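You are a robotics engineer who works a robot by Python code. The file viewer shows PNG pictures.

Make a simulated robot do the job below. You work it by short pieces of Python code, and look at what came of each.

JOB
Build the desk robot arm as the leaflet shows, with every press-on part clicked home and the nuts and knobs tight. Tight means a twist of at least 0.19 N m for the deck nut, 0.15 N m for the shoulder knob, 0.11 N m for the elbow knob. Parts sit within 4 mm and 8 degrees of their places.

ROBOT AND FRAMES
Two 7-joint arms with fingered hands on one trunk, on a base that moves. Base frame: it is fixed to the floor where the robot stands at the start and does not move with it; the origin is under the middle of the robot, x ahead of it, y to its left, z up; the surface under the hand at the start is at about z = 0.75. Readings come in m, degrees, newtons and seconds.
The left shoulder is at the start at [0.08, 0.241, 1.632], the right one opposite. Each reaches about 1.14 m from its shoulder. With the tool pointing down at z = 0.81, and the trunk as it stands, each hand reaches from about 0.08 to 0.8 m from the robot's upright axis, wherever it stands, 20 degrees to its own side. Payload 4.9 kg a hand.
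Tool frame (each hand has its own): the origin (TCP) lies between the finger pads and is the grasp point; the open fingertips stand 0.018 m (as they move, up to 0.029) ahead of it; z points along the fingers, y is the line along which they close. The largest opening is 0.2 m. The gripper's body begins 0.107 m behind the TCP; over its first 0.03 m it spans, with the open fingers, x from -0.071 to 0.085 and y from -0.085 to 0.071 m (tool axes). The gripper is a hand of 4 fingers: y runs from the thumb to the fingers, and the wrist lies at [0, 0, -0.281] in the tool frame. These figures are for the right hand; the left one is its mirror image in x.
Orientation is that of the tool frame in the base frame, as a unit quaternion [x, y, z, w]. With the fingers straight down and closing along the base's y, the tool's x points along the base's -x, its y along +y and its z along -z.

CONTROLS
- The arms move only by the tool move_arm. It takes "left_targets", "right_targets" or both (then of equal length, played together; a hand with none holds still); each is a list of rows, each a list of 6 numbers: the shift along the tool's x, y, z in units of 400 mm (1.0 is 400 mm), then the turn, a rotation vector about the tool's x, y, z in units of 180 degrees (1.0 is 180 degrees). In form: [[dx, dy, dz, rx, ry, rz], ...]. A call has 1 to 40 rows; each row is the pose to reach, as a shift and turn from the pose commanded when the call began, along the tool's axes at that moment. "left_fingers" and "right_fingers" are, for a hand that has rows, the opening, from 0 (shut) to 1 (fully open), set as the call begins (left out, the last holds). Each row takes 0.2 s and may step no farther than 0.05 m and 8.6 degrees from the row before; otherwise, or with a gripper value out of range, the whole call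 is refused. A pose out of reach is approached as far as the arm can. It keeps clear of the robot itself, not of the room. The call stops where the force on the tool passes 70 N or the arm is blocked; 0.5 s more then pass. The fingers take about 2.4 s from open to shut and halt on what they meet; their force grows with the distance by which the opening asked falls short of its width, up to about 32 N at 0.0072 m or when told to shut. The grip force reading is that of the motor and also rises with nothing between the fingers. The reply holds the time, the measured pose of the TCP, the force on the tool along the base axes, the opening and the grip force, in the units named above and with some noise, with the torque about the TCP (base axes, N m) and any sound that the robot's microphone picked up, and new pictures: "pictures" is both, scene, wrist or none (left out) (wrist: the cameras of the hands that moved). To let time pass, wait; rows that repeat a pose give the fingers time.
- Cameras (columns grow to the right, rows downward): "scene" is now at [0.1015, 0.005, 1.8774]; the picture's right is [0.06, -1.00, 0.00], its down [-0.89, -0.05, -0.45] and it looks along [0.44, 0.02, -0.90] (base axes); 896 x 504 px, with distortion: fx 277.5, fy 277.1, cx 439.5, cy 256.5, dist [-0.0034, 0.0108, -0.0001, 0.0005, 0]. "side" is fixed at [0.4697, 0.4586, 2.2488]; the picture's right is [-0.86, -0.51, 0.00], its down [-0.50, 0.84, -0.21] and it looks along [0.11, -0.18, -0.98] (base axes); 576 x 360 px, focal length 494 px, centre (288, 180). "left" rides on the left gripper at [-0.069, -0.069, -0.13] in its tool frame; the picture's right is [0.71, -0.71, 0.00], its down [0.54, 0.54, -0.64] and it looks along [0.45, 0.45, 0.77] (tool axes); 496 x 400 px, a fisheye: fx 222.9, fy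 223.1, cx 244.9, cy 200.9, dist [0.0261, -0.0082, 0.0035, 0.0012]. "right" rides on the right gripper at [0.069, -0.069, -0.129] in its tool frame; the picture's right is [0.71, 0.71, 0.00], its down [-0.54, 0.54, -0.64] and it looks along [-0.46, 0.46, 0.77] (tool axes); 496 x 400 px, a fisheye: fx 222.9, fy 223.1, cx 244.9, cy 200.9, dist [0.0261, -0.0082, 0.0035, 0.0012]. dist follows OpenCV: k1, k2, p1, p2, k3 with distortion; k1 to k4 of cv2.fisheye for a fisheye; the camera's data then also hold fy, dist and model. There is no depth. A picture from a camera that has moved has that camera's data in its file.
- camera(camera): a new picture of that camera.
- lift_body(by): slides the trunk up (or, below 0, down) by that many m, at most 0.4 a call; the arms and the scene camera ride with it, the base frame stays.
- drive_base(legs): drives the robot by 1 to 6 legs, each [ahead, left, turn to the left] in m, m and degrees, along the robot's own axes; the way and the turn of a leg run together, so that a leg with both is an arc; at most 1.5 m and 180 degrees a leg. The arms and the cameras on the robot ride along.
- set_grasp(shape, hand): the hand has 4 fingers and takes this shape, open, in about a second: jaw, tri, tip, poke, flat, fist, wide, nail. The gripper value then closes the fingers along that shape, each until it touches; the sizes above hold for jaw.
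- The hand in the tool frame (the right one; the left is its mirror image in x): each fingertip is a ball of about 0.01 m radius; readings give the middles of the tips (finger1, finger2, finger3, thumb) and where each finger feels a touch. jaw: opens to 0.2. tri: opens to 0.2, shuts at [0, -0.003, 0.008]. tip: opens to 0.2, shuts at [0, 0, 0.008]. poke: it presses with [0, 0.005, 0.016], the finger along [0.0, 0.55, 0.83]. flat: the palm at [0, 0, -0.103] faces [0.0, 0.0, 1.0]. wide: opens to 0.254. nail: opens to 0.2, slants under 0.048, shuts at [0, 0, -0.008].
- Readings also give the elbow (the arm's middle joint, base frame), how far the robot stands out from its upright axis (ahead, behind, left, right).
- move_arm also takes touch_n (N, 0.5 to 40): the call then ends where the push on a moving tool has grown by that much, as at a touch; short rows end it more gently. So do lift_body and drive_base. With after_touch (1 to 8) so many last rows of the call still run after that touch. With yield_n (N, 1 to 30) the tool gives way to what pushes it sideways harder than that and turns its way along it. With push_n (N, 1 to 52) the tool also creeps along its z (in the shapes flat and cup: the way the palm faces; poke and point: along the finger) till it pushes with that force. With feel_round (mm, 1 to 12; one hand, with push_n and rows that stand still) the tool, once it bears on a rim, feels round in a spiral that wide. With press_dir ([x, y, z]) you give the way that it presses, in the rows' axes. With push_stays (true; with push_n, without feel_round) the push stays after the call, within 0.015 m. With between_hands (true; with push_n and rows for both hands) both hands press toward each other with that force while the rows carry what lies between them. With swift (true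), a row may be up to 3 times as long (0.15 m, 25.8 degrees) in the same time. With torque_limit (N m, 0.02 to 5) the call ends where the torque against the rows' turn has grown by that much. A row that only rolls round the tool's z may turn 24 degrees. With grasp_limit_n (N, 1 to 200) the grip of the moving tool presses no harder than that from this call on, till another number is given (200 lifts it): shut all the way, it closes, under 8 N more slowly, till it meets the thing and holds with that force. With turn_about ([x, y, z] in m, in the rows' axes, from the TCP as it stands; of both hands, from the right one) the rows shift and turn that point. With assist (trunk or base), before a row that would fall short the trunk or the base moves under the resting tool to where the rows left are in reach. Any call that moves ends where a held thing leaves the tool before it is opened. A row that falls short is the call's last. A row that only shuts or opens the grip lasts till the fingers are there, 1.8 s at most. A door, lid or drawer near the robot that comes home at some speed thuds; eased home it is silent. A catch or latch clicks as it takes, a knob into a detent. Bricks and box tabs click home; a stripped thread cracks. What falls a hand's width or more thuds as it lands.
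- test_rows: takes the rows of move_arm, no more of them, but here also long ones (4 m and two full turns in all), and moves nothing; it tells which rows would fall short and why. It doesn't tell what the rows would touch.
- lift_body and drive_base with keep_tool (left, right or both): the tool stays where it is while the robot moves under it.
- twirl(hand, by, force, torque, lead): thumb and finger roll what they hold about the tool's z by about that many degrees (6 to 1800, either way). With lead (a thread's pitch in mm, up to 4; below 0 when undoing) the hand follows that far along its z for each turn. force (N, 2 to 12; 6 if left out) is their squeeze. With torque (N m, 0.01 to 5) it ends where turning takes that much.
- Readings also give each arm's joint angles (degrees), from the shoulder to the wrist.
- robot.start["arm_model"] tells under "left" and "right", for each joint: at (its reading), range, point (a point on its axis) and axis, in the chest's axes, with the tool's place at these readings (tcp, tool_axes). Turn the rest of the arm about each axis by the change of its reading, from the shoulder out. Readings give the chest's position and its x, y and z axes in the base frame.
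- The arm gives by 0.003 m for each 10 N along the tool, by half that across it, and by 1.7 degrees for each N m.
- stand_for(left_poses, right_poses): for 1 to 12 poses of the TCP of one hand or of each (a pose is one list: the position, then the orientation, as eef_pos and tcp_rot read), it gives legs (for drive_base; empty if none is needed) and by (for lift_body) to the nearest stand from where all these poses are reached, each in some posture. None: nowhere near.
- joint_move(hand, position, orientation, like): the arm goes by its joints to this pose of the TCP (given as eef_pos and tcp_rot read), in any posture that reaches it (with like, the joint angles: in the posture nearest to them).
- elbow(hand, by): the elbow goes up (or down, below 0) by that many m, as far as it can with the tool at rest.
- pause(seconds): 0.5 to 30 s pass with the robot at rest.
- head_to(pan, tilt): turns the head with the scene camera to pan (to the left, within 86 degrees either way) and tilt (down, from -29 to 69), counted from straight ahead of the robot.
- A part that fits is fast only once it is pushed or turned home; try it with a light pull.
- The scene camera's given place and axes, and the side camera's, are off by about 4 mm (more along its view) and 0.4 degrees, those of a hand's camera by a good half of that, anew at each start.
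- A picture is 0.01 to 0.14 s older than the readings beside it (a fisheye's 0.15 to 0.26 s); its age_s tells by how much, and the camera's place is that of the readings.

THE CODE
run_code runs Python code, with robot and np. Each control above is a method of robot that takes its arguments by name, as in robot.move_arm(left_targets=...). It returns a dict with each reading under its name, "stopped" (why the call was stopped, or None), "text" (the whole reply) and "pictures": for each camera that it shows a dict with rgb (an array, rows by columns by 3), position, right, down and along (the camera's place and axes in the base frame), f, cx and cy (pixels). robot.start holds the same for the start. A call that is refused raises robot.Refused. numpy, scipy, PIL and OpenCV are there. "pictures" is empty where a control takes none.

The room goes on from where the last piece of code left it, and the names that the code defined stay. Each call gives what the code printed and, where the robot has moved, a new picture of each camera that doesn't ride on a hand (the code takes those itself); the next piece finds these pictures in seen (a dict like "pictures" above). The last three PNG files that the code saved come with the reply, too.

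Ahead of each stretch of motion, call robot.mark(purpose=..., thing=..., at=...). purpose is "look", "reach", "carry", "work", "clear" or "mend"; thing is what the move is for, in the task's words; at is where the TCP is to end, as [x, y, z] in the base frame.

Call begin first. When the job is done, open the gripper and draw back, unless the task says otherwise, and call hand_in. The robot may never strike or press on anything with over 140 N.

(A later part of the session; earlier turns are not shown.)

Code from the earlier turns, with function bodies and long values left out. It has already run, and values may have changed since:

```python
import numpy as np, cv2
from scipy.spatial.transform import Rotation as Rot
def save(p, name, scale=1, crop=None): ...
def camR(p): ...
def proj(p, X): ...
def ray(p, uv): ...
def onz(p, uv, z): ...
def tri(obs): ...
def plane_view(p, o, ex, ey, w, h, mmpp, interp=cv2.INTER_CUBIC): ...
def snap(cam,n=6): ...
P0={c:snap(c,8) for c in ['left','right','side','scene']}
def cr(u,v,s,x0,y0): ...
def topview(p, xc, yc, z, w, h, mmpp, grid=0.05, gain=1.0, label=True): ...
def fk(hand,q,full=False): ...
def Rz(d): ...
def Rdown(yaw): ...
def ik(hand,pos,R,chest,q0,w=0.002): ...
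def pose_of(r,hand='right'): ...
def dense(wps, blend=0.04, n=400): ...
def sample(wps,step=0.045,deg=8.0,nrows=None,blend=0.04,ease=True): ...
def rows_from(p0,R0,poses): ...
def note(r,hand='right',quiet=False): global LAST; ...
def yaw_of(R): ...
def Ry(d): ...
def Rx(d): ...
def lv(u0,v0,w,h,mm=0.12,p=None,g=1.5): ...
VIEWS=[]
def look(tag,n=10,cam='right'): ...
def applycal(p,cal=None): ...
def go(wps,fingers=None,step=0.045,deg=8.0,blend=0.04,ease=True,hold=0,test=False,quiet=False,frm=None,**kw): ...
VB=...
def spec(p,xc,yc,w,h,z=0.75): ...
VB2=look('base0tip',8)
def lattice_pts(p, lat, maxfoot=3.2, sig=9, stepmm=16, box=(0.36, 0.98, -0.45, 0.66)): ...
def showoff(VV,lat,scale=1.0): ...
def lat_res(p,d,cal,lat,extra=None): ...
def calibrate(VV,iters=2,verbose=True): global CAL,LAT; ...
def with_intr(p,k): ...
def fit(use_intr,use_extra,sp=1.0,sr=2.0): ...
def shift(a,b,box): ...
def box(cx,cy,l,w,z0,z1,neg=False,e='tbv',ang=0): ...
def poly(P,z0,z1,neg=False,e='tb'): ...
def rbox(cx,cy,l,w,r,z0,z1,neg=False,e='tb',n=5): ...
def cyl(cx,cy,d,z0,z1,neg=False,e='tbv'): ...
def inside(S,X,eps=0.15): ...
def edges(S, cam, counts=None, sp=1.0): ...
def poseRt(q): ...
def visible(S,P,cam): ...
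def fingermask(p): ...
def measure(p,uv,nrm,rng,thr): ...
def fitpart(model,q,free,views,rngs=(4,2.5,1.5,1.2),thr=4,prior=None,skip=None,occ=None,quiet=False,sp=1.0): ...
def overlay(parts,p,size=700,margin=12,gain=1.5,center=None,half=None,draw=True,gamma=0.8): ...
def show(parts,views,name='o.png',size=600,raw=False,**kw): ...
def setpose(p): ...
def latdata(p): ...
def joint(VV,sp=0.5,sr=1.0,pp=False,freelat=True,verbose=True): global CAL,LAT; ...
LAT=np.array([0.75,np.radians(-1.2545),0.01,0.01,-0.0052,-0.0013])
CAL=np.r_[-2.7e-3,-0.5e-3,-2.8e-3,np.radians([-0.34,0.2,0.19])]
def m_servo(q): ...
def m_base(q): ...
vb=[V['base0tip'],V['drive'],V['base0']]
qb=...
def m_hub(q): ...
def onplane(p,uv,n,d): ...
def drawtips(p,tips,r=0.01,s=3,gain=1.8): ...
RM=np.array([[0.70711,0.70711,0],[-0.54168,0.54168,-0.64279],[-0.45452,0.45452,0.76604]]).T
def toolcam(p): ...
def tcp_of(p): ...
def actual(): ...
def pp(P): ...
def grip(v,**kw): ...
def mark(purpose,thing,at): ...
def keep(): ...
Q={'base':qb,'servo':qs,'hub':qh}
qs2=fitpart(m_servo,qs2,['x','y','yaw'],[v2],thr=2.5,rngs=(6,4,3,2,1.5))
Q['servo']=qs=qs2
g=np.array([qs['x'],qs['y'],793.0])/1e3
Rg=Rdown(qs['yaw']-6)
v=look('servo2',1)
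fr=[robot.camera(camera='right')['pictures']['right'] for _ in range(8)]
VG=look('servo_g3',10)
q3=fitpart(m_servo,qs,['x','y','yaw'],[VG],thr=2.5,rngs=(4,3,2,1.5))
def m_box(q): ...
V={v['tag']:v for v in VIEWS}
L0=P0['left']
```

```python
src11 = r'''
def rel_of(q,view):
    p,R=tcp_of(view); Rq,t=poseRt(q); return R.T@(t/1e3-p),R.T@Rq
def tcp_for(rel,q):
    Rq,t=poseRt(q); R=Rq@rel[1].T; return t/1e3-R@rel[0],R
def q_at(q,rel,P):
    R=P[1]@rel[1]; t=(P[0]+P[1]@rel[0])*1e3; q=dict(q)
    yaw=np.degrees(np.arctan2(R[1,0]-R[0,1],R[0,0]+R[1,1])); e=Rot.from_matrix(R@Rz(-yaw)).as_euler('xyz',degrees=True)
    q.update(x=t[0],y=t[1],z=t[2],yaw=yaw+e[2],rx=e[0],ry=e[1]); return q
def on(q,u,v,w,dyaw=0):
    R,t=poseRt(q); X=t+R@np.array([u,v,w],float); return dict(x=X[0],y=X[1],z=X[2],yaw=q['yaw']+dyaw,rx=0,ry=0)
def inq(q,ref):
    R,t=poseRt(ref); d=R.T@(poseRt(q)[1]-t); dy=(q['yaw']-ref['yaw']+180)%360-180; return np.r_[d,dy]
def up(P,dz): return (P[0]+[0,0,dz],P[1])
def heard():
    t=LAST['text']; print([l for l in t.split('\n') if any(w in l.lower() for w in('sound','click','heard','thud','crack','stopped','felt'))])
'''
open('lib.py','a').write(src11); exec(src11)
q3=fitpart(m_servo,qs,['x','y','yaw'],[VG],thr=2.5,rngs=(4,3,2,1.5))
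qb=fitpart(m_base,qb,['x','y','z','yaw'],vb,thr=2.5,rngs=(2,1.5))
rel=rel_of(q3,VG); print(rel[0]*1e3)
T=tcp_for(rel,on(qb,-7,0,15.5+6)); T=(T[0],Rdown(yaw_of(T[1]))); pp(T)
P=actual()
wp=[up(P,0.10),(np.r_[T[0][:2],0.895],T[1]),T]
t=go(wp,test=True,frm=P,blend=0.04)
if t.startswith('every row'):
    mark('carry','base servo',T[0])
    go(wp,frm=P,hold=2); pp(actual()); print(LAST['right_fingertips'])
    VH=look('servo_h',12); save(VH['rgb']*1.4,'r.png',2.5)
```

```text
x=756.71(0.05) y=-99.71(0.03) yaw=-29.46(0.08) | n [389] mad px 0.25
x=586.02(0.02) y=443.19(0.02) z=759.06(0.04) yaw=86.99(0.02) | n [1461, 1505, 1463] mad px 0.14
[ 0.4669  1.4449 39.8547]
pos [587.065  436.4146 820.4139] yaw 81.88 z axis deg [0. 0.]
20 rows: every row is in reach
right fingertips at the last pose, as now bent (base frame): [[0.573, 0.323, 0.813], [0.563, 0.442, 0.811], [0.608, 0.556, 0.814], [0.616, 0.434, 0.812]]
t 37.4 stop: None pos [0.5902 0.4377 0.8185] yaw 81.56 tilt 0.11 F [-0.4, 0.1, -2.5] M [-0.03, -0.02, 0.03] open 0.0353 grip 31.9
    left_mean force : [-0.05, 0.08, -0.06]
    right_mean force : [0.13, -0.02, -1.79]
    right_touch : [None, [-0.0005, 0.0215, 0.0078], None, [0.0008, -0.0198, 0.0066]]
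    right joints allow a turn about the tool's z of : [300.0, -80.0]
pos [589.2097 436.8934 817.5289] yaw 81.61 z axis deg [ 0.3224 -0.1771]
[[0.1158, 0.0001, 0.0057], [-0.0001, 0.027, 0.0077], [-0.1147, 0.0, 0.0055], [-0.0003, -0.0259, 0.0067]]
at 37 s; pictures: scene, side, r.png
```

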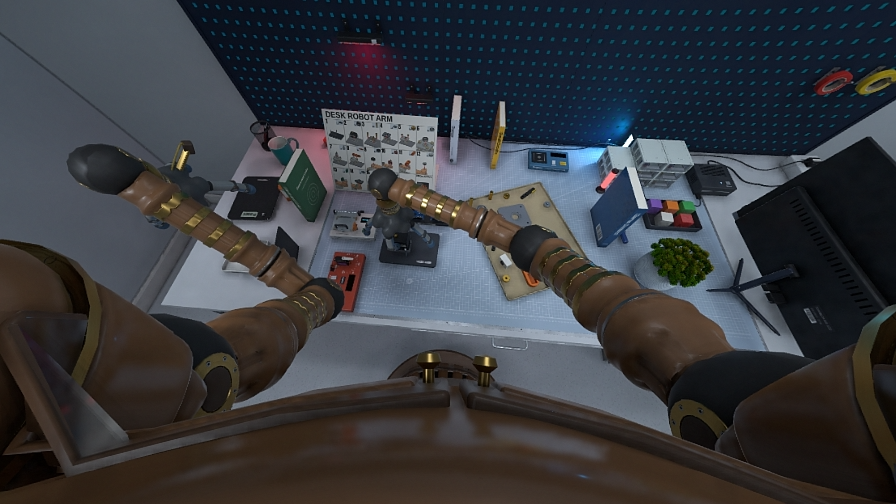

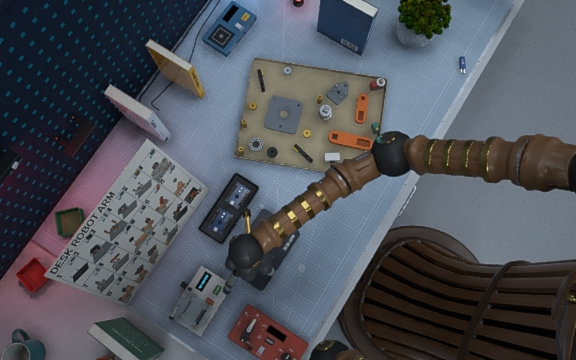

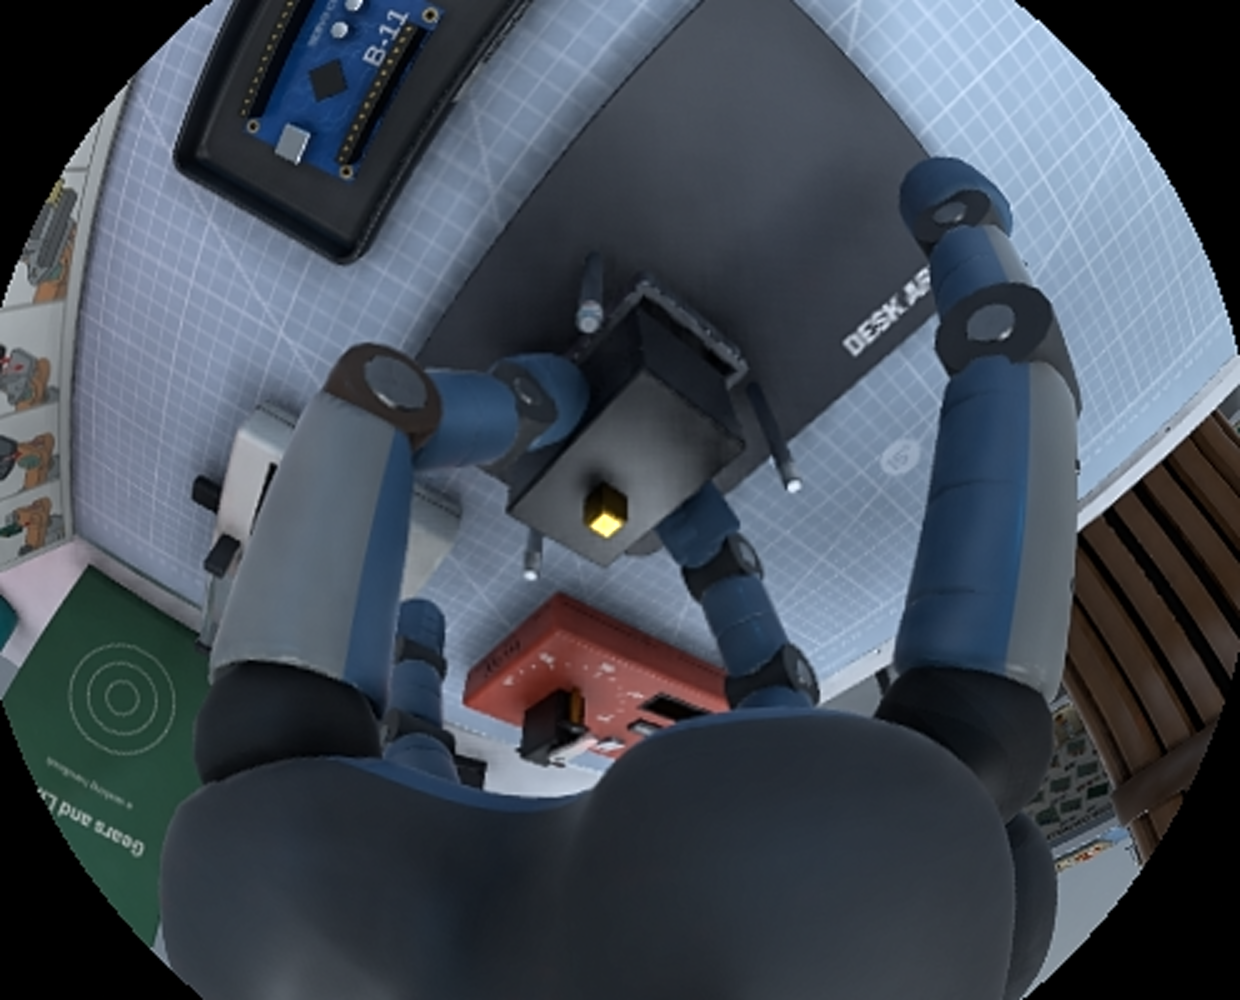

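```python
V={v['tag']:v for v in VIEWS}
V['servo2']['static']=False; V['servo_g']['static']=False
use=[v for v in VIEWS if v['tag'] not in('servo_g','servo_g2','m1','servo2')]
joint(use,sp=0.8)
for p in use: p.pop('ld')
joint(use,sp=0.8); print(LAT)
for p in use:
    if p.get('static',True):
        a=tcp_of(p); e=pose_of(p['read']); print(p['tag'],'eef-mat',(e[0]-a[0])*1e3,np.degrees(Rot.from_matrix(e[1]@a[1].T).as_rotvec()))
```

```text
cost 208.0 cal mm [-1.9625  0.0783 -1.0176] deg [-0.3461  0.0671  0.1492] dlat [-0.6358  0.275   0.8865 -1.3515] pp [-0.  0.] 
 sd [0.5072 1.2097 1.3422 0.4819 0.9329 1.0331 1.7439 1.264  0.5589 0.8806 0.5    0.5   ]
  start      501 [-0.03 -0.44  1.22 -0.45  0.49 -1.28]
  drive      893 [-0.84 -1.64  1.83 -0.45  0.59  1.18]
  leafA      112 [-0.99  0.62 -0.48  1.19  0.16  1.6 ]
  leaf       169 [-0.9   0.15 -0.13 -0.77  1.24  3.03]
  base0      328 [ 0.99  0.13 -0.32  0.49  0.5   0.9 ]
  base0tip   371 [ 0.2   0.03 -0.7   0.72  0.47  0.45]
  servo0     291 [-0.74 -1.    0.05 -0.32  1.14 -0.6 ]
  servo0s    284 [-0.67  0.2  -0.61  0.09  0.75 -0.85]
  servo1     273 [ 0.42  0.15  0.07 -0.25 -1.88 -0.8 ]
  servo_g3   116 [ 0.21 -0.09 -0.72  0.8  -0.17 -0.32]
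  servo_h    276 [ 0.1   0.34  0.74 -1.29  0.18  2.59]
cost 209.5 cal mm [-2.0081  0.0771 -0.9758] deg [-0.3466  0.0729  0.1456] dlat [-0.027   0.1067  0.0509 -0.0747] pp [ 0. -0.] 
 sd [0.5058 1.2093 1.342  0.4786 0.9321 1.0327 1.7437 1.2636 0.5584 0.8789 0.5    0.5   ]
  start      487 [-0.08 -0.46  1.2  -0.56  0.37 -1.3 ]
  drive      881 [-0.83 -1.66  1.85 -0.44  0.62  1.18]
  leafA      114 [-0.95  0.65 -0.5   1.25  0.11  1.69]
  leaf       170 [-0.87  0.22 -0.16 -0.52  1.2   2.94]
  base0      336 [ 1.    0.16 -0.3   0.6   0.46  0.91]
  base0tip   372 [ 0.19  0.05 -0.69  0.75  0.42  0.46]
  servo0     286 [-0.72 -1.    0.03 -0.38  1.18 -0.58]
  servo0s    289 [-0.64  0.2  -0.63  0.06  0.75 -0.81]
  servo1     265 [ 0.45  0.13  0.06 -0.26 -1.85 -0.81]
  servo_g3   116 [ 0.21 -0.1  -0.71  0.7  -0.03 -0.35]
  servo_h    322 [ 0.1   0.35  0.76 -1.1   0.2   2.6 ]
[ 0.7487 -0.0223  0.01    0.01   -0.004  -0.0008]
start eef-mat [ 0.2279  1.0151 -0.0975] [-0.1415  0.0848  0.016 ]
base0tip eef-mat [ 0.5624 -1.0309  0.3616] [-0.0762  0.0983 -0.0407]
servo0s eef-mat [ 0.0764 -0.4125  0.4583] [-0.0888 -0.0021  0.0895]
servo1 eef-mat [-0.2437 -1.3645  2.1658] [ 0.0163 -0.1086  0.0256]
servo_g3 eef-mat [ 0.9274 -0.2584  0.6523] [0.0347 0.0352 0.0226]
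servo_h eef-mat [1.0251 0.3666 0.1021] [0.1021 0.1258 0.0567]
at 37 s; pictures: none, as the robot has not moved
```

```python
dz=0.750-LAT[0]; LAT[0]=0.750; CAL[:3]+=RM.T@np.array([0,0,-dz])
MASK=np.array([0,1,1,1,1,1.])
joint(use,sp=0.7,freelat=MASK); print(LAT, RM@CAL[:3]*1e3)
qsh=q_at(qs,rel,tcp_of(VH))
vs=[V['start'],V['drive'],V['servo0s']]
qs0=fitpart(m_servo,dict(qs,x=736.8,y=-123.4,yaw=-27.4),['x','y','z','yaw','L','W','H','so','sw','sh'],vs,thr=2.5,rngs=(2,1.5,1.2))
qs1=fitpart(m_servo,dict(qs0,x=754.9,y=-99.9,yaw=-28.7),['x','y','z','yaw','L','W','H','so','sw','sh'],[V['servo1'],V['servo2']],thr=2.5,rngs=(2,1.5,1.2))
qs2=fitpart(m_servo,dict(qs0,x=756,y=-99.9,yaw=-29.4,L=64,W=40,H=42),['x','y','z','yaw','rx','ry'],[V['servo_g3']],thr=2.5,rngs=(2,1.5,1.2))
qb=fitpart(m_base,qb,['x','y','z','yaw','bx','L','W','r','ph','pl','pw','pt','s1','s2','s3','sd','sh'],[V['base0tip'],V['drive'],VH],thr=2,rngs=(2,1.5,1.2),occ=None,skip=lambda vi,i:vi==2 and i[0] in(1,2) and i[2] in(0,3))
qsh=fitpart(m_servo,dict(qsh,L=64,W=40,H=42,so=7,sw=8,sh=13),['x','y','z','yaw','rx','ry'],[VH],thr=2,rngs=(3,2,1.5,1.2))
print(rel_of(qs2,VG)[0]*1e3,rel_of(qsh,VH)[0]*1e3, inq(qsh,qb))
im=[overlay([(m_base,qb),(m_servo,qsh)],VH,800,center=(258,165),half=75,gain=2.2,draw=d) for d in (1,0)]
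save(np.hstack(im),'a.png')
```

```text
cost 211.0 cal mm [-2.0324  0.8913 -1.9109] deg [-0.3463  0.0786  0.1397] dlat [ 0.      0.1449  0.0125 -0.0961] pp [-0. -0.] 
 sd [ 0.4489  0.4154  0.3785  0.478   0.8589  0.9427 10.      1.1313  0.4964  0.7841  0.5     0.5   ]
  start      487 [-0.08 -0.46  1.21 -0.57  0.36 -1.32]
  drive      881 [-0.87 -1.67  1.87 -0.43  0.61  1.17]
  leafA      114 [-0.38  0.64 -0.25  0.94  0.26  1.8 ]
  leaf       170 [-0.14  0.23  0.12 -0.61  1.26  3.02]
  base0      336 [ 0.93  0.15 -0.28  0.59  0.46  0.9 ]
  base0tip   372 [ 0.12  0.04 -0.66  0.78  0.43  0.46]
  servo0     286 [-0.71 -0.98  0.06 -0.38  1.17 -0.59]
  servo0s    289 [-0.62  0.21 -0.6   0.08  0.75 -0.81]
  servo1     265 [ 0.45  0.14  0.08 -0.28 -1.84 -0.82]
  servo_g3   116 [ 0.21 -0.08 -0.67  0.73 -0.03 -0.34]
  servo_h    322 [ 0.06  0.31  0.78 -1.12  0.19  2.59]
[ 0.75   -0.0222  0.01    0.01   -0.004  -0.0009] [-1.0514 -1.8229 -2.0368]
x=737.50(0.06) y=-124.33(0.03) z=753.75(0.25) yaw=-27.37(0.08) L=63.74(0.10) W=39.89(0.07) H=41.77(0.26) so=6.57(0.14) sw=8.27(0.12) sh=13.02(0.28) | n [473, 474, 439] mad px 0.10
x=756.18(0.12) y=-101.01(0.04) z=754.84(0.25) yaw=-28.55(0.06) L=63.55(0.10) W=39.58(0.08) H=42.14(0.16) so=6.94(0.11) sw=8.14(0.10) sh=12.38(0.17) | n [465, 473] mad px 0.17
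x=756.96(0.08) y=-101.31(0.06) z=754.79(0.10) yaw=-30.14(0.10) rx=-0.31(0.10) ry=-0.11(0.09) | n [376] mad px 0.16
x=586.43(0.02) y=441.88(0.04) z=760.13(0.06) yaw=86.92(0.02) bx=-40.27(0.05) L=210.90(0.08) W=140.81(0.04) r=12.45(0.25) ph=15.03(0.10) pl=65.02(0.09) pw=40.99(0.09) pt=4.68(0.05) s1=45.94(0.08) s2=-36.08(0.05) s3=39.12(0.04) sd=5.68(0.04) sh=61.87(0.12) | n [1473, 1509, 886] mad px 0.13
x=590.17(0.11) y=436.94(0.11) z=780.99(0.15) yaw=85.48(0.10) rx=-0.73(0.14) ry=-2.40(0.13) | n [371] mad px 0.26
[-0.4824  0.337  37.7859] [ 0.0963 -0.9309 37.4354] [-4.7355 -3.9977 20.8588 -1.4359]
at 37 s; pictures: a.png
```

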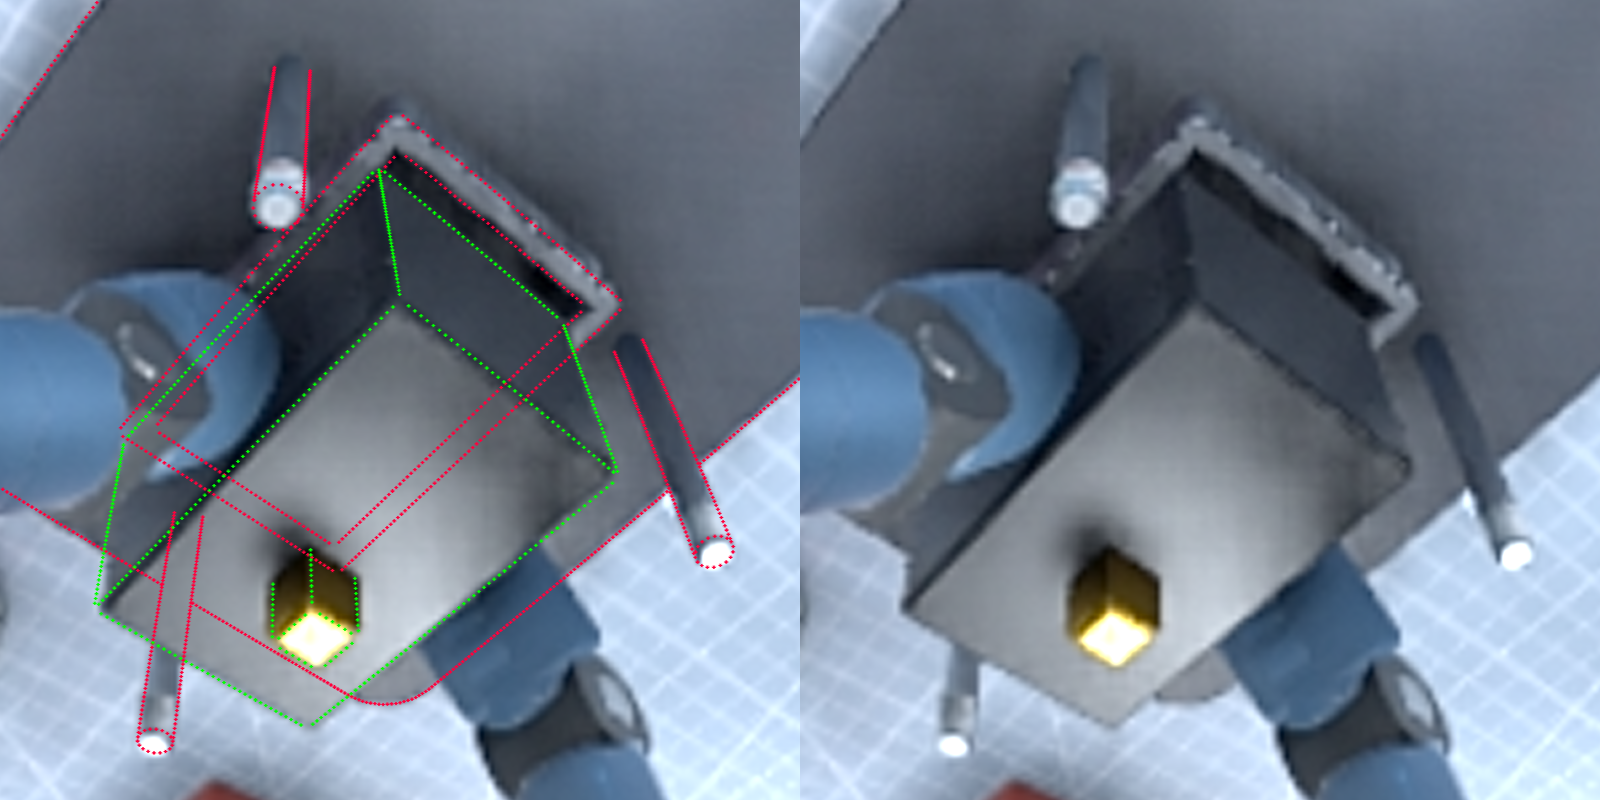

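```python
SV=dict(L=63.7,W=39.8,H=42,so=7,sw=8.1,sh=12.5)
qs2=fitpart(m_servo,dict(qs2,**SV),['x','y','z','yaw','rx','ry'],[VG],thr=2.5,rngs=(2,1.5,1.2)); rel=rel_of(qs2,VG); print(rel[0]*1e3)
qa=q_at(qs2,rel,tcp_of(VH)); print({k:round(qa[k],2) for k in('x','y','z','yaw','rx','ry')}, inq(qa,qb))
qsh=fitpart(m_servo,qa,['x','y','z','yaw','rx','ry'],[VH],thr=2,rngs=(1.5,1.2,1.0),skip=lambda vi,i:i[:2]==(0,'b') and i[2]!=1,prior=dict(x=.3,y=.3,z=.3,yaw=.5,rx=.5,ry=.5)); print(inq(qsh,qb))
im=[overlay([(m_servo,qs2)],VG,750,center=(250,175),half=60,gain=2.2),overlay([(m_servo,qa)],VH,750,center=(250,175),half=60,gain=2.2)]
save(np.hstack(im),'a.png')
```

```text
x=756.62(0.08) y=-101.38(0.06) z=755.31(0.10) yaw=-29.93(0.10) rx=-0.37(0.10) ry=-0.21(0.10) | n [380] mad px 0.17
[-0.238   0.0898 37.2663]
{'x': np.float64(589.21), 'y': np.float64(437.42), 'z': np.float64(781.15), 'yaw': np.float64(86.15), 'rx': np.float64(0.1), 'ry': np.float64(-0.31)} [-4.3059 -3.0125 21.0229 -0.7735]
x=589.25(0.12) y=436.84(0.11) z=781.31(0.13) yaw=86.57(0.13) rx=-0.54(0.14) ry=-0.31(0.15) | n [342] mad px 0.30
[-4.8814 -3.0865 21.1811 -0.3506]
at 37 s; pictures: a.png
```

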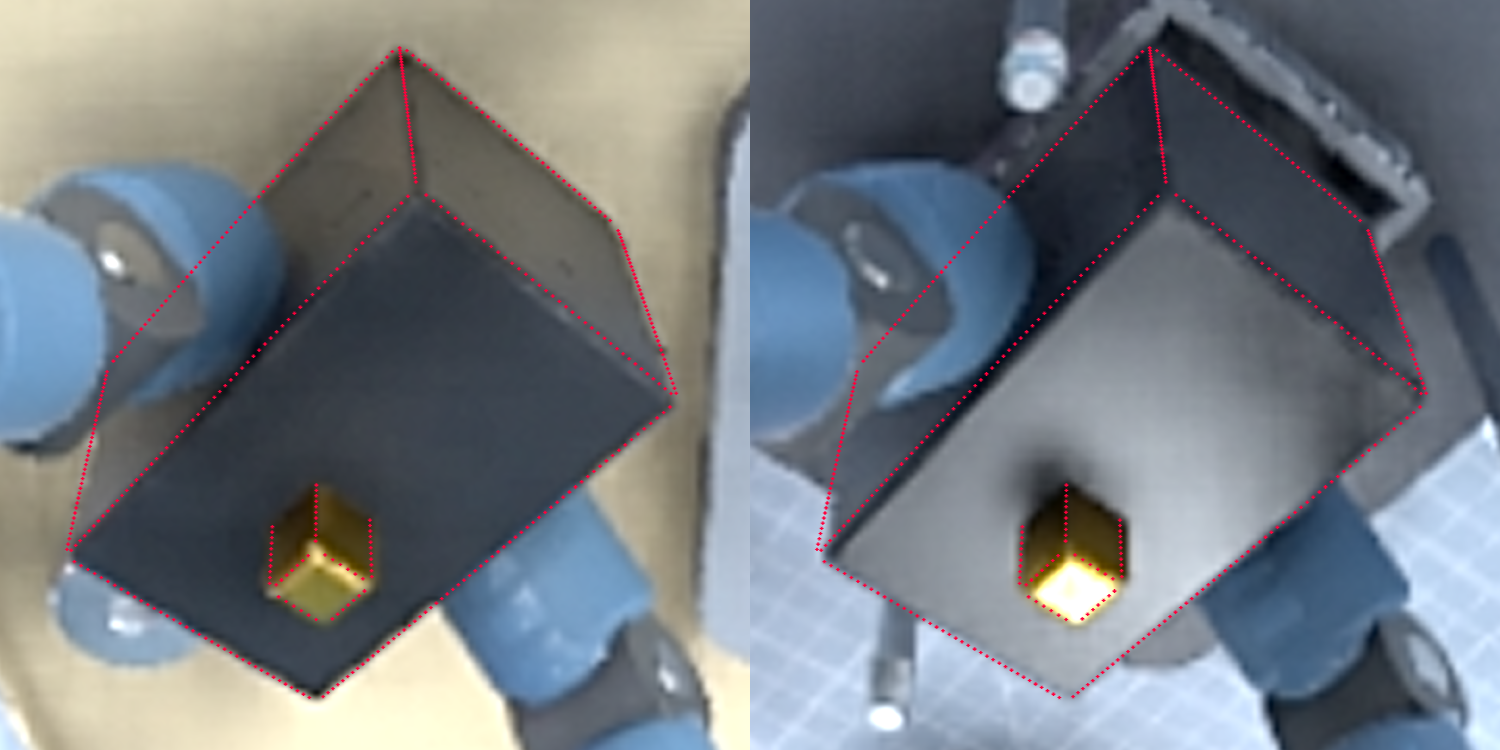

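```python
qb1=fitpart(m_base,qb,['x','y','yaw'],[VH],thr=2,rngs=(1.5,1.2),occ=[(m_servo,qa)])
Q['base']=qb; Q['servo']=qs2
P=tcp_of(VH); T=tcp_for(rel,on(qb1,-7,0,0)); pp(P); pp(T)
Tt=(T[0],Rdown(yaw_of(T[1]))); Tt=(T[0]+T[1]@rel[0]-Tt[1]@rel[0],Tt[1]); pp(Tt)
mark('carry','base servo',Tt[0])
go([up(Tt,0.0185),up(Tt,-0.002)],frm=P,step=0.003,blend=0.001,touch_n=6); heard()
pp(actual()); VI=look('servo_i',8); VI['static']=False
```

```text
x=586.39(0.02) y=441.95(0.03) yaw=86.89(0.02) | n [822] mad px 0.14
pos [589.1326 437.2948 818.4202] yaw 81.51 z axis deg [ 0.2003 -0.1878]
pos [586.1385 434.9    797.3973] yaw 82.25 z axis deg [-0.1022 -0.2899]
pos [586.072  434.7114 797.3967] yaw 82.25 z axis deg [0. 0.]
t 39.2 stop: stopped in row 7 (right hand): the force on the tool changed by as much as was asked; the commanded pose now lies on the row's line, as far along as the tool got pos [0.5878 0.4351 0.8106] yaw 82.13 tilt 0.23 F [-0.7, 0.3, -2.5] M [0.03, 0.04, -0.01] open 0.0353 grip 33.0
    right_touch : [None, [-0.0004, 0.0208, 0.0086], None, [0.0008, -0.0194, 0.007]]
    right joints allow a turn about the tool's z of : [300.0, -80.0]
    stopped in row 7 (right hand) : the force on the tool changed by as much as was asked; the commanded pose now lies on the row's line, as far along as the tool got
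["stopped in row 7 (right hand): the force on the tool changed by as much as was asked; the commanded pose now lies on the row's line, as far along as the tool got"]
pos [586.5926 435.0272 809.0763] yaw 82.16 z axis deg [ 0.1181 -0.2213]
at 39 s; pictures: scene, side
```

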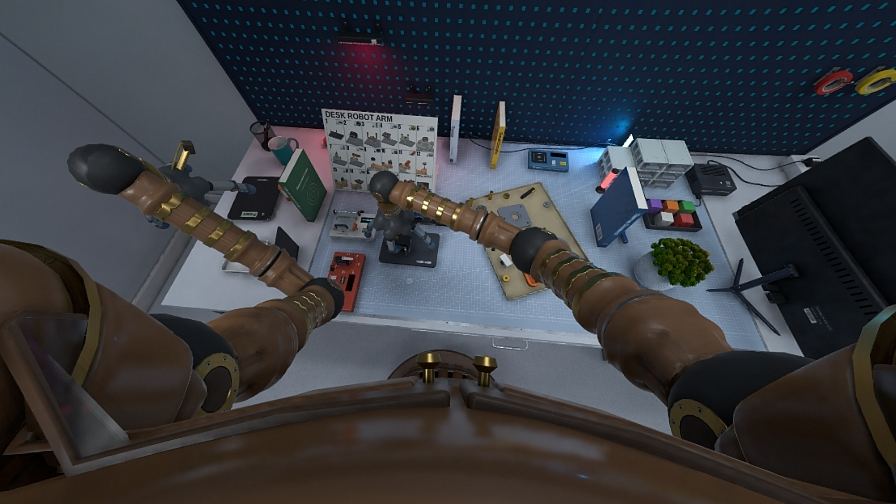

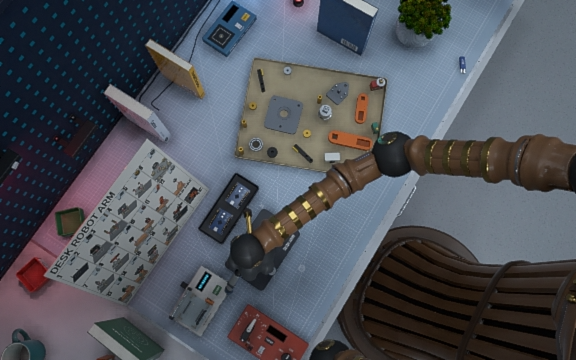

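```python
P=actual()
go([up(P,-0.016)],frm=P,step=0.003,touch_n=8,ease=False); heard()
pp(actual()); VI=look('servo_i2',8); VI['static']=False
qa=q_at(qs2,rel,tcp_of(VI)); print(inq(qa,qb))
save(np.hstack([overlay([(m_base,qb),(m_servo,qa)],VI,750,center=(255,165),half=70,gain=2.2,draw=d) for d in (1,0)]),'a.png')
```

```text
t 41.2 stop: stopped in row 6 (right hand): the force on the tool changed by as much as was asked; the commanded pose now lies on the row's line, as far along as the tool got pos [0.5881 0.4345 0.8001] yaw 82.21 tilt 0.23 F [0.1, 2.2, -0.5] M [0.05, -0.03, 0.05] open 0.0359 grip 32.0
    right_touch : [None, [-0.0002, 0.0214, 0.0076], None, [-0.0002, -0.019, 0.0069]]
    right joints allow a turn about the tool's z of : [300.0, -80.0]
    stopped in row 6 (right hand) : the force on the tool changed by as much as was asked; the commanded pose now lies on the row's line, as far along as the tool got
["stopped in row 6 (right hand): the force on the tool changed by as much as was asked; the commanded pose now lies on the row's line, as far along as the tool got"]
pos [587.1242 435.628  798.9995] yaw 82.28 z axis deg [ 0.0689 -0.1682]
[-6.0709 -1.0072  1.6022 -0.0021]
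at 41 s; pictures: scene, side, a.png
```

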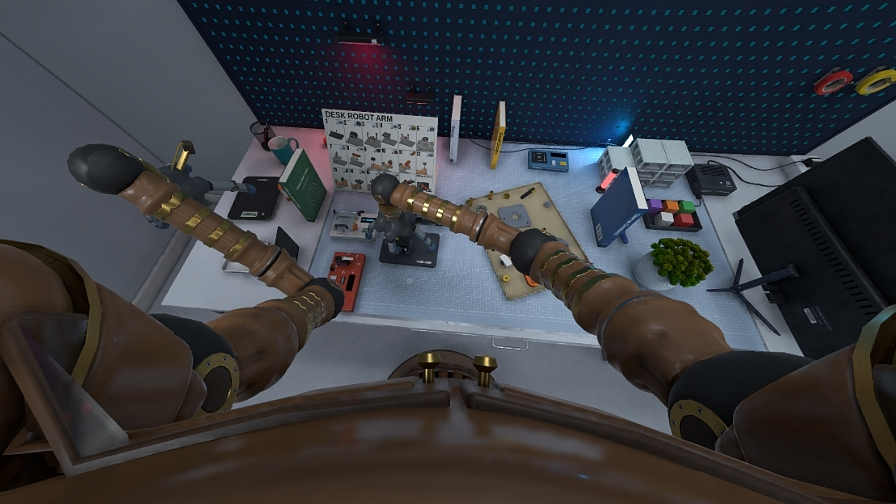

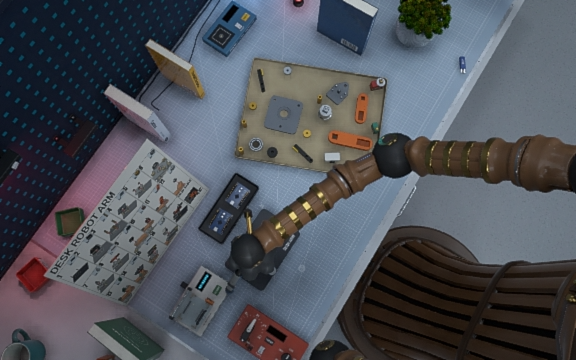

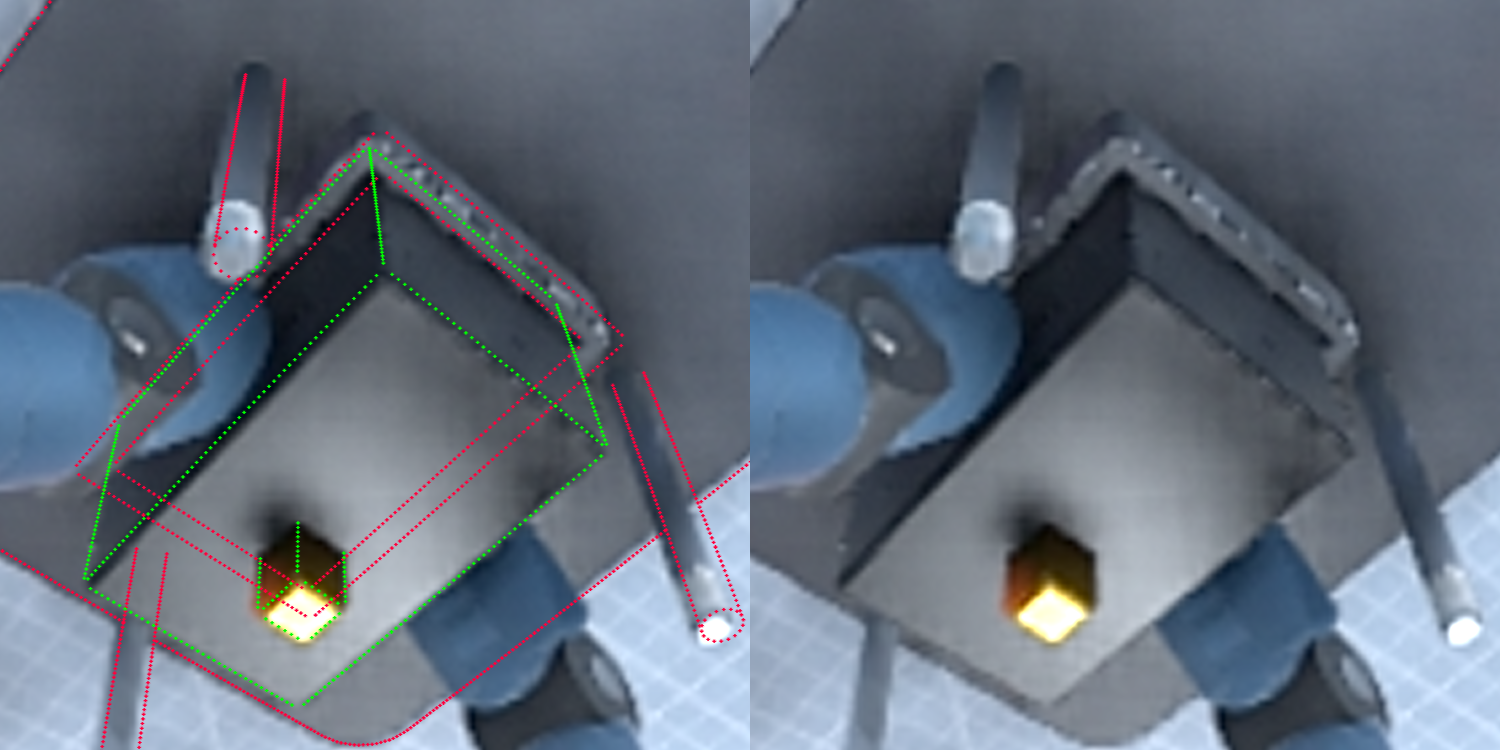

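```python
def push(n,rows=5,**kw):
    r=robot.move_arm(right_targets=[[0.]*6]*rows,push_n=n,**kw); note(r); heard(); pp(actual()); return r
mark('work','base servo',actual()[0]-[0,0,0.002])
push(22,5)
print(LAST['text'][-700:])
```

```text
t 42.3 stop: None pos [0.5878 0.4364 0.7987] yaw 82.30 tilt 0.16 F [-1.9, 1.4, 21.2] M [0.0, 0.04, 0.06] open 0.0362 grip 32.0
    left_mean force : [-0.1, 0.11, -0.29]
    right_mean force : [-0.43, 2.18, 15.11]
    right_touch : [None, [-0.0003, 0.0202, 0.007], None, [0.0001, -0.0186, 0.0066]]
    right joints allow a turn about the tool's z of : [300.0, -80.0]
[]
pos [587.193  435.3141 798.0634] yaw 82.25 z axis deg [ 0.2162 -0.0095]
_opening: 0.0362
right_grip_force: 32.0
right_shape: tip
right_fingertips: [[0.1158, 0.0001, 0.0057], [0.0006, 0.0271, 0.0071], [-0.1147, 0.0, 0.0055], [0.0005, -0.0246, 0.0068]]
right_touch: [-, [-0.0003, 0.0202, 0.007], -, [0.0001, -0.0186, 0.0066]]
right_joint angles: [-2.5, 43.5, -70.7, 72.7, 40.2, -89.8, -105.4]
right_elbow: [0.3954, 0.0642, 1.1091]
right joints allow a turn about the tool's z of: [300.0, -80.0]
trunk travel left (down, up): [-0.445, 0.395]
robot x, y, heading: [0.0017, 0.2513, 0.1]
stands out: [0.671, 0.3, 0.772, 0.32]
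chest position: [0.003, 0.2549, 1.4269]
chest axes: [[1.0, 0.0009, -0.0025], [-0.0009, 1.0, -0.0017], [0.0025, 0.0017, 1.0]]
head pan, tilt: [3.2, 63.3]
at 42 s; pictures: scene, side
```

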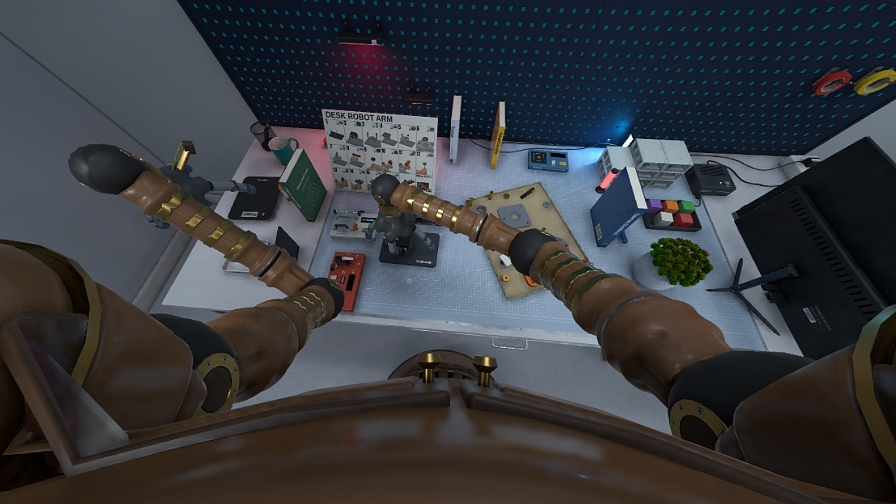

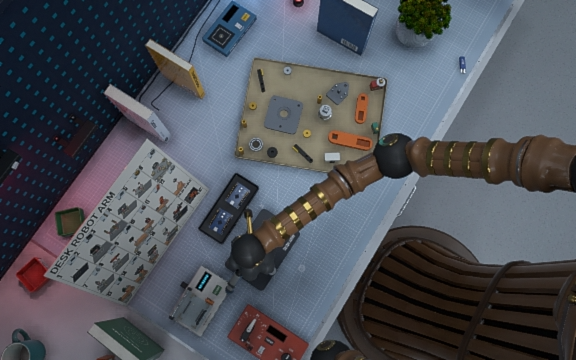

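```python
VI=look('servo_i3',12); VI['static']=False; pp(actual())
qa=q_at(qs2,rel,tcp_of(VI))
qb1=fitpart(m_base,dict(qb,rx=0,ry=0),['x','y','z','yaw','rx','ry'],[VI],thr=2,rngs=(2.5,1.5,1.2),occ=[(m_servo,qa)],prior=dict(rx=.1,ry=.1))
qa1=fitpart(m_servo,qa,['x','y','z','yaw','rx','ry'],[VI],thr=2,rngs=(1.5,1.2,1.0),occ=[(m_base,qb1)],skip=lambda vi,i:i[:2]==(0,'b'),prior=dict(rx=.5,ry=.5))
print(inq(qa,qb1),inq(qa1,qb1))
qh0=dict(qa,**on(qb1,-7,0,0))
save(np.hstack([overlay([(m_base,qb1),(m_servo,qh0)],VI,750,center=(255,165),half=70,gain=2.2,draw=d) for d in (1,0)]),'a.png')
```

```text
pos [587.193  435.3141 798.0634] yaw 82.25 z axis deg [ 0.2162 -0.0095]
x=587.00(0.02) y=442.95(0.03) z=760.07(0.04) yaw=86.86(0.02) rx=0.25(0.03) ry=0.20(0.04) | n [902] mad px 0.15
x=587.47(0.18) y=435.16(0.21) z=762.13(0.20) yaw=86.65(0.11) rx=0.16(0.16) ry=-0.25(0.17) | n [284] mad px 0.15
[-7.36   -0.677   0.758   0.0341] [-7.7437 -0.8892  2.0941 -0.2071]
at 42 s; pictures: a.png
```

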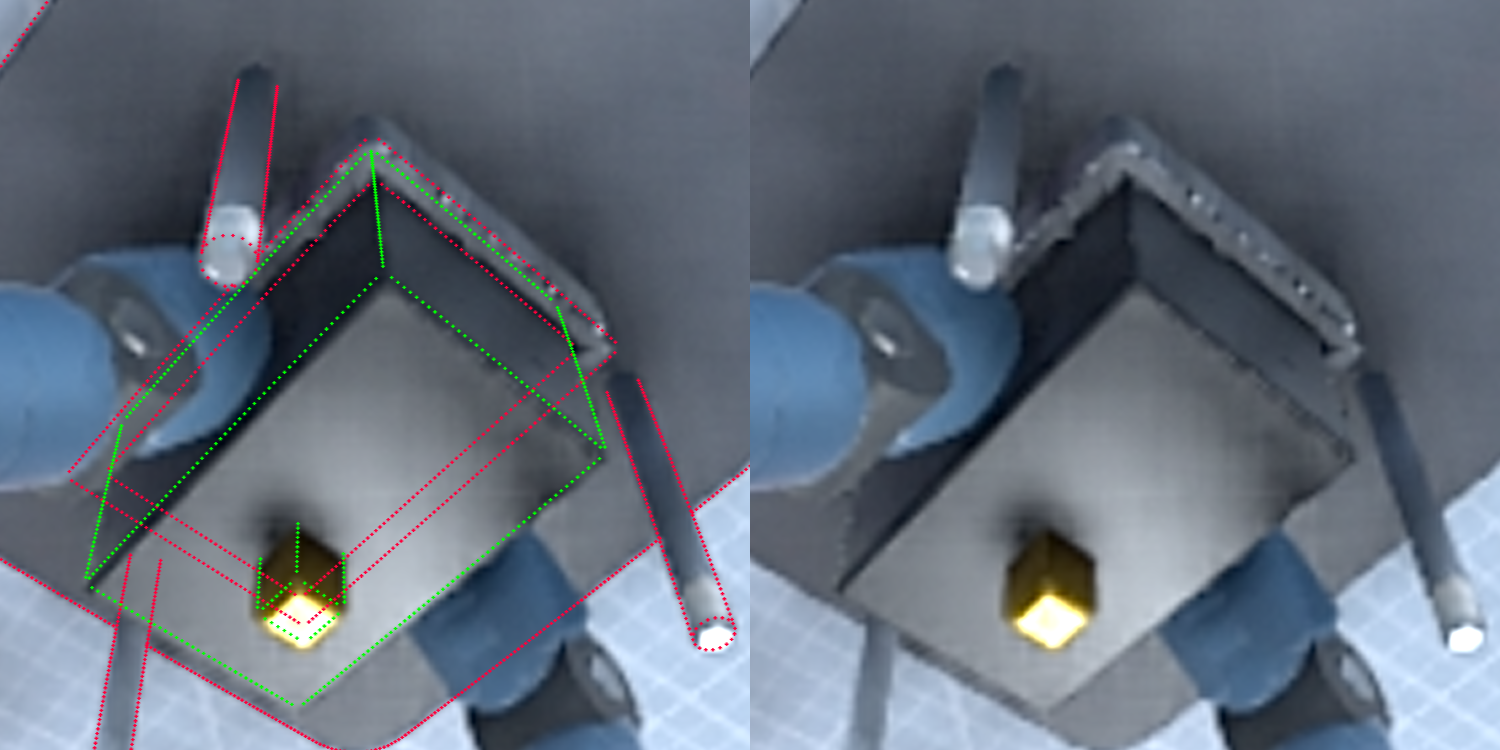

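```python
push(36,6); print(LAST['right_fingertips'])
VI=look('servo_i4',12); VI['static']=False; pp(actual())
qa=q_at(qs2,rel,tcp_of(VI))
qb1=fitpart(m_base,dict(qb,rx=0,ry=0),['x','y','z','yaw','rx','ry'],[VI],thr=2,rngs=(2.5,1.5,1.2),occ=[(m_servo,qa)],prior=dict(rx=.1,ry=.1))
qa1=fitpart(m_servo,qa,['x','y','z','yaw','rx','ry'],[VI],thr=2,rngs=(3,2,1.5,1.2,1.0),occ=[(m_base,qb1)],skip=lambda vi,i:i[:2]==(0,'b'),prior=dict(rx=.5,ry=.5))
print(inq(qa,qb1),inq(qa1,qb1))
qh0=dict(qa,**on(qb1,-7,0,0))
save(np.hstack([overlay([(m_base,qb1),(m_servo,qh0)],VI,750,center=(255,165),half=70,gain=2.2,draw=d) for d in (1,0)]),'a.png')
```

```text
t 43.8 stop: None pos [0.5878 0.4367 0.7981] yaw 82.13 tilt 0.36 F [-3.5, -1.1, 33.4] M [-0.02, 0.05, 0.02] open 0.0384 grip 32.0
    left_mean force : [0.1, -0.15, -0.02]
    right_mean force : [-3.16, -0.21, 31.42]
    right_touch : [None, [0.0002, 0.021, 0.0065], None, [0.0, -0.0185, 0.0063]]
    right joints allow a turn about the tool's z of : [300.0, -80.0]
[]
pos [586.5001 435.3194 796.254 ] yaw 82.14 z axis deg [0.2419 0.0755]
[[0.1158, 0.0001, 0.0057], [0.0006, 0.0271, 0.0071], [-0.1147, 0.0, 0.0055], [-0.0001, -0.0244, 0.0064]]
pos [586.5001 435.3194 796.254 ] yaw 82.14 z axis deg [0.2419 0.0755]
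x=585.54(0.03) y=442.84(0.03) z=759.50(0.04) yaw=86.81(0.02) rx=0.23(0.03) ry=0.10(0.04) | n [900] mad px 0.16
x=585.24(0.16) y=435.37(0.19) z=760.86(0.18) yaw=87.45(0.11) rx=-0.86(0.15) ry=0.37(0.16) | n [299] mad px 0.18
[-7.1532 -1.4637 -0.4846 -0.0275] [-7.4725 -0.1158  1.3881  0.6444]
at 44 s; pictures: scene, side, a.png
```

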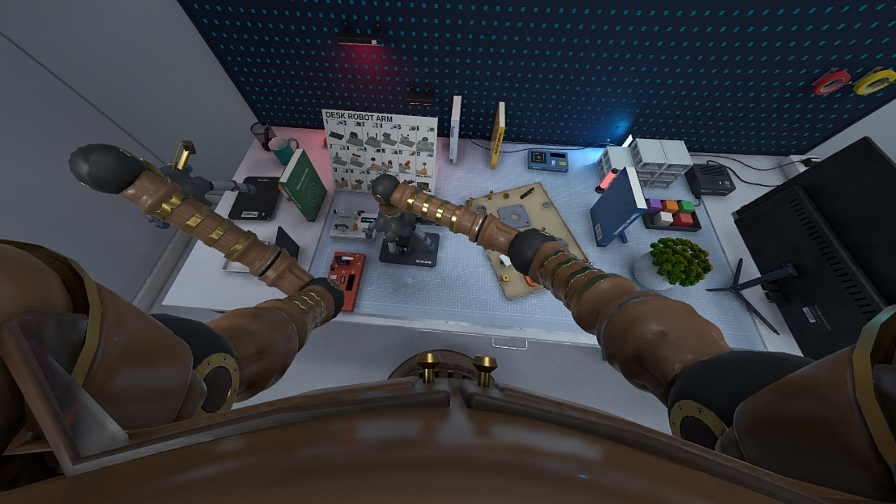

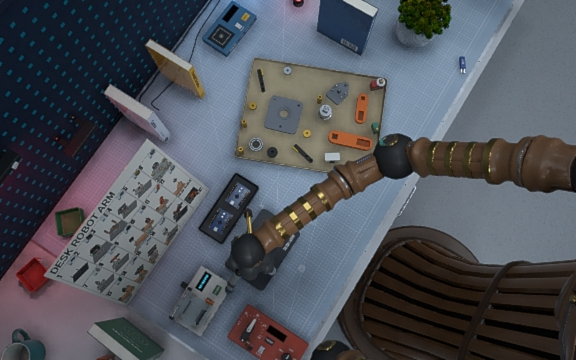

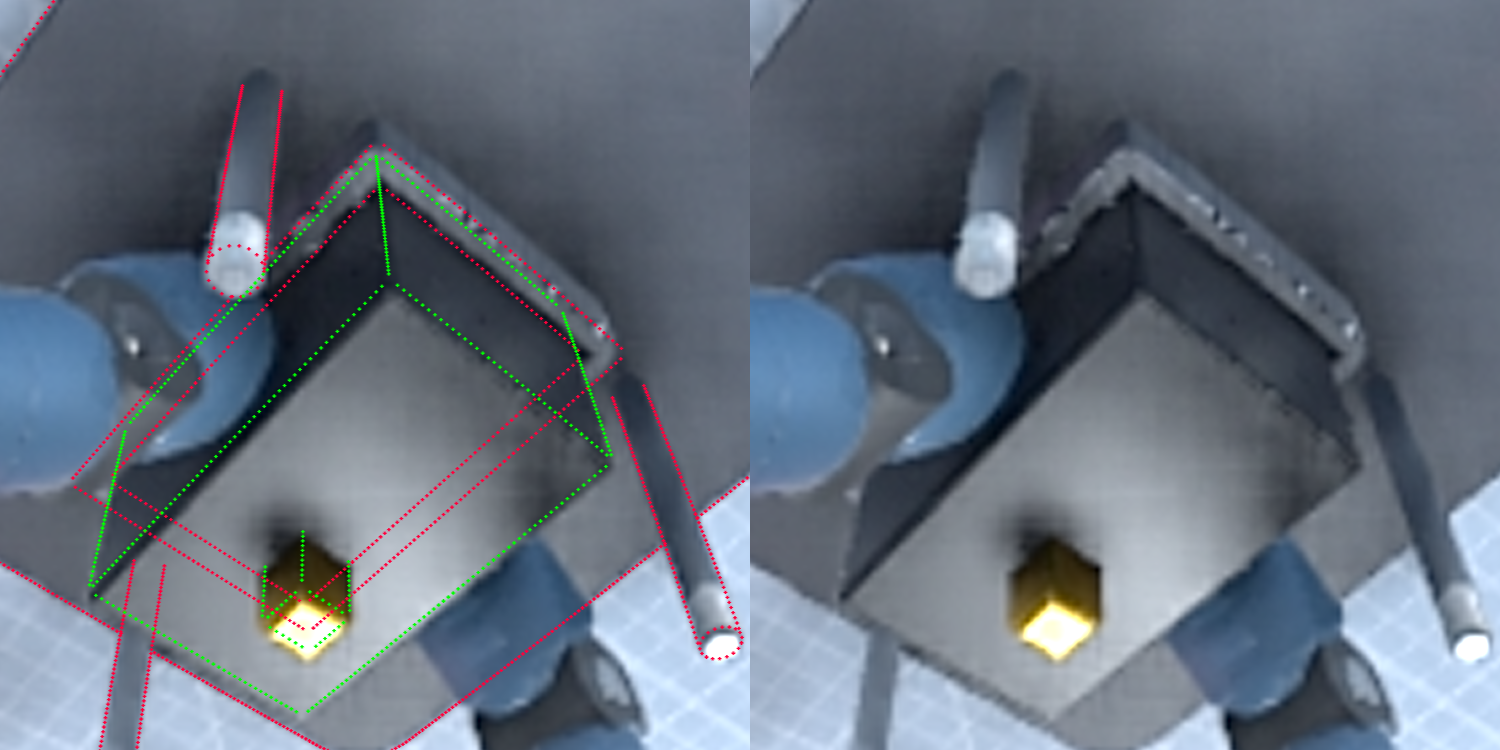

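```python
V={v['tag']:v for v in VIEWS}
def hp_top(p,xc,yc,z,w,h):
    im=np.log(plane_view(p,np.array([xc+h/2,yc+w/2,z]),np.array([0,-1.,0]),np.array([-1.,0,0]),w,h,0.4).mean(2)+1)
    return cv2.GaussianBlur(im,(0,0),1.2)-cv2.GaussianBlur(im,(0,0),6)
for a,b in [('servo0s','servo_g3'),('servo0s','servo1'),('servo1','servo_g3'),('servo0s','servo_g2')]:
  for (xc,yc,w,h) in [(0.685,-0.15,0.05,0.025),(0.675,-0.04,0.04,0.03)]:
    zs=np.arange(0.749,0.7595,0.0005); cc=[np.corrcoef(hp_top(V[a],xc,yc,z,w,h).ravel(),hp_top(V[b],xc,yc,z,w,h).ravel())[0,1] for z in zs]
    print(a,b,zs[np.argmax(cc)],round(max(cc),2))
def m_post(q): return [cyl(0,0,q['D'],0,q['H']),cyl(0,0,q['d'],0,q['H'],neg=True,e='t')]
vs=[V[k] for k in('start','servo0s','servo1','servo_g3','servo_g2')]
t3=tri([(V['servo0s'],cr(726,254,2.5,0,0)),(V['start'],cr(536,535,6,150,0))])[0]*1e3; print(t3)
qp=fitpart(m_post,dict(x=t3[0],y=t3[1],z=754,yaw=0,D=12,d=6.5,H=t3[2]-754),['x','y','z','D','d','H'],vs,thr=3,rngs=(3,2,1.5,1.2))
show([(m_post,qp)],vs[1:4],'a.png',500,raw=True,gain=1.6)
def m_deck(q):
    T=q['T']
    return [rbox(q['bx'],0,q['L'],q['W'],q['r'],0,T),cyl(0,0,q['D'],T-q['rd'],T,neg=True,e='tb'),cyl(0,0,q['d'],0,T-q['rd'],neg=True,e='tb')]+[cyl(u,v,q['hd'],0,T,neg=True,e='t') for u,v in[(q['s1'],0),(q['s2'],q['s3']),(q['s2'],-q['s3'])]]
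qd=dict(x=745,y=1,z=754,yaw=106,bx=5,L=112,W=108,r=14,T=8,D=42,rd=4,d=24,hd=7,s1=46,s2=-36,s3=39)
vs=[V[k] for k in('start','drive','servo0s','servo1','servo_g3')]
qd=fitpart(m_deck,qd,['x','y','yaw','bx','L','W'],vs,thr=3,rngs=(5,3,2))
qd=fitpart(m_deck,qd,['x','y','z','yaw','bx','L','W','r','T','D','rd','d','hd','s1','s2','s3'],vs,thr=3,rngs=(3,2,1.5,1.2))
show([(m_deck,qd)],[vs[2],vs[4]],'b.png',650,raw=True,gain=1.6)
```

```text
servo0s servo_g3 0.749 0.53
servo0s servo_g3 0.7589999999999989 0.05
servo0s servo1 0.7514999999999997 0.55
servo0s servo1 0.749 0.57
servo1 servo_g3 0.7504999999999998 0.61
servo1 servo_g3 0.7589999999999989 0.07
servo0s servo_g2 0.749 0.51
servo0s servo_g2 0.7569999999999991 0.3
[670.5392 -90.1314 802.7976]
x=671.65(0.03) y=-90.39(0.08) z=756.79(0.33) D=13.42(0.05) d=7.31(0.08) H=43.08(0.26) | n [169, 172, 172, 161, 172] mad px 0.14
x=747.93(0.03) y=2.57(0.03) yaw=106.56(0.04) bx=3.72(0.05) L=110.56(0.06) W=105.91(0.05) | n [982, 894, 947, 916, 778] mad px 0.19
x=748.11(0.04) y=1.98(0.06) z=754.44(0.10) yaw=106.34(0.03) bx=4.28(0.05) L=110.94(0.06) W=105.95(0.07) r=14.35(0.12) T=7.36(0.08) D=44.21(0.08) rd=3.32(0.07) d=24.51(0.08) hd=7.12(0.09) s1=45.99(0.14) s2=-35.89(0.09) s3=39.02(0.08) | n [987, 903, 955, 923, 769] mad px 0.15
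at 44 s; pictures: a.png, b.png
```

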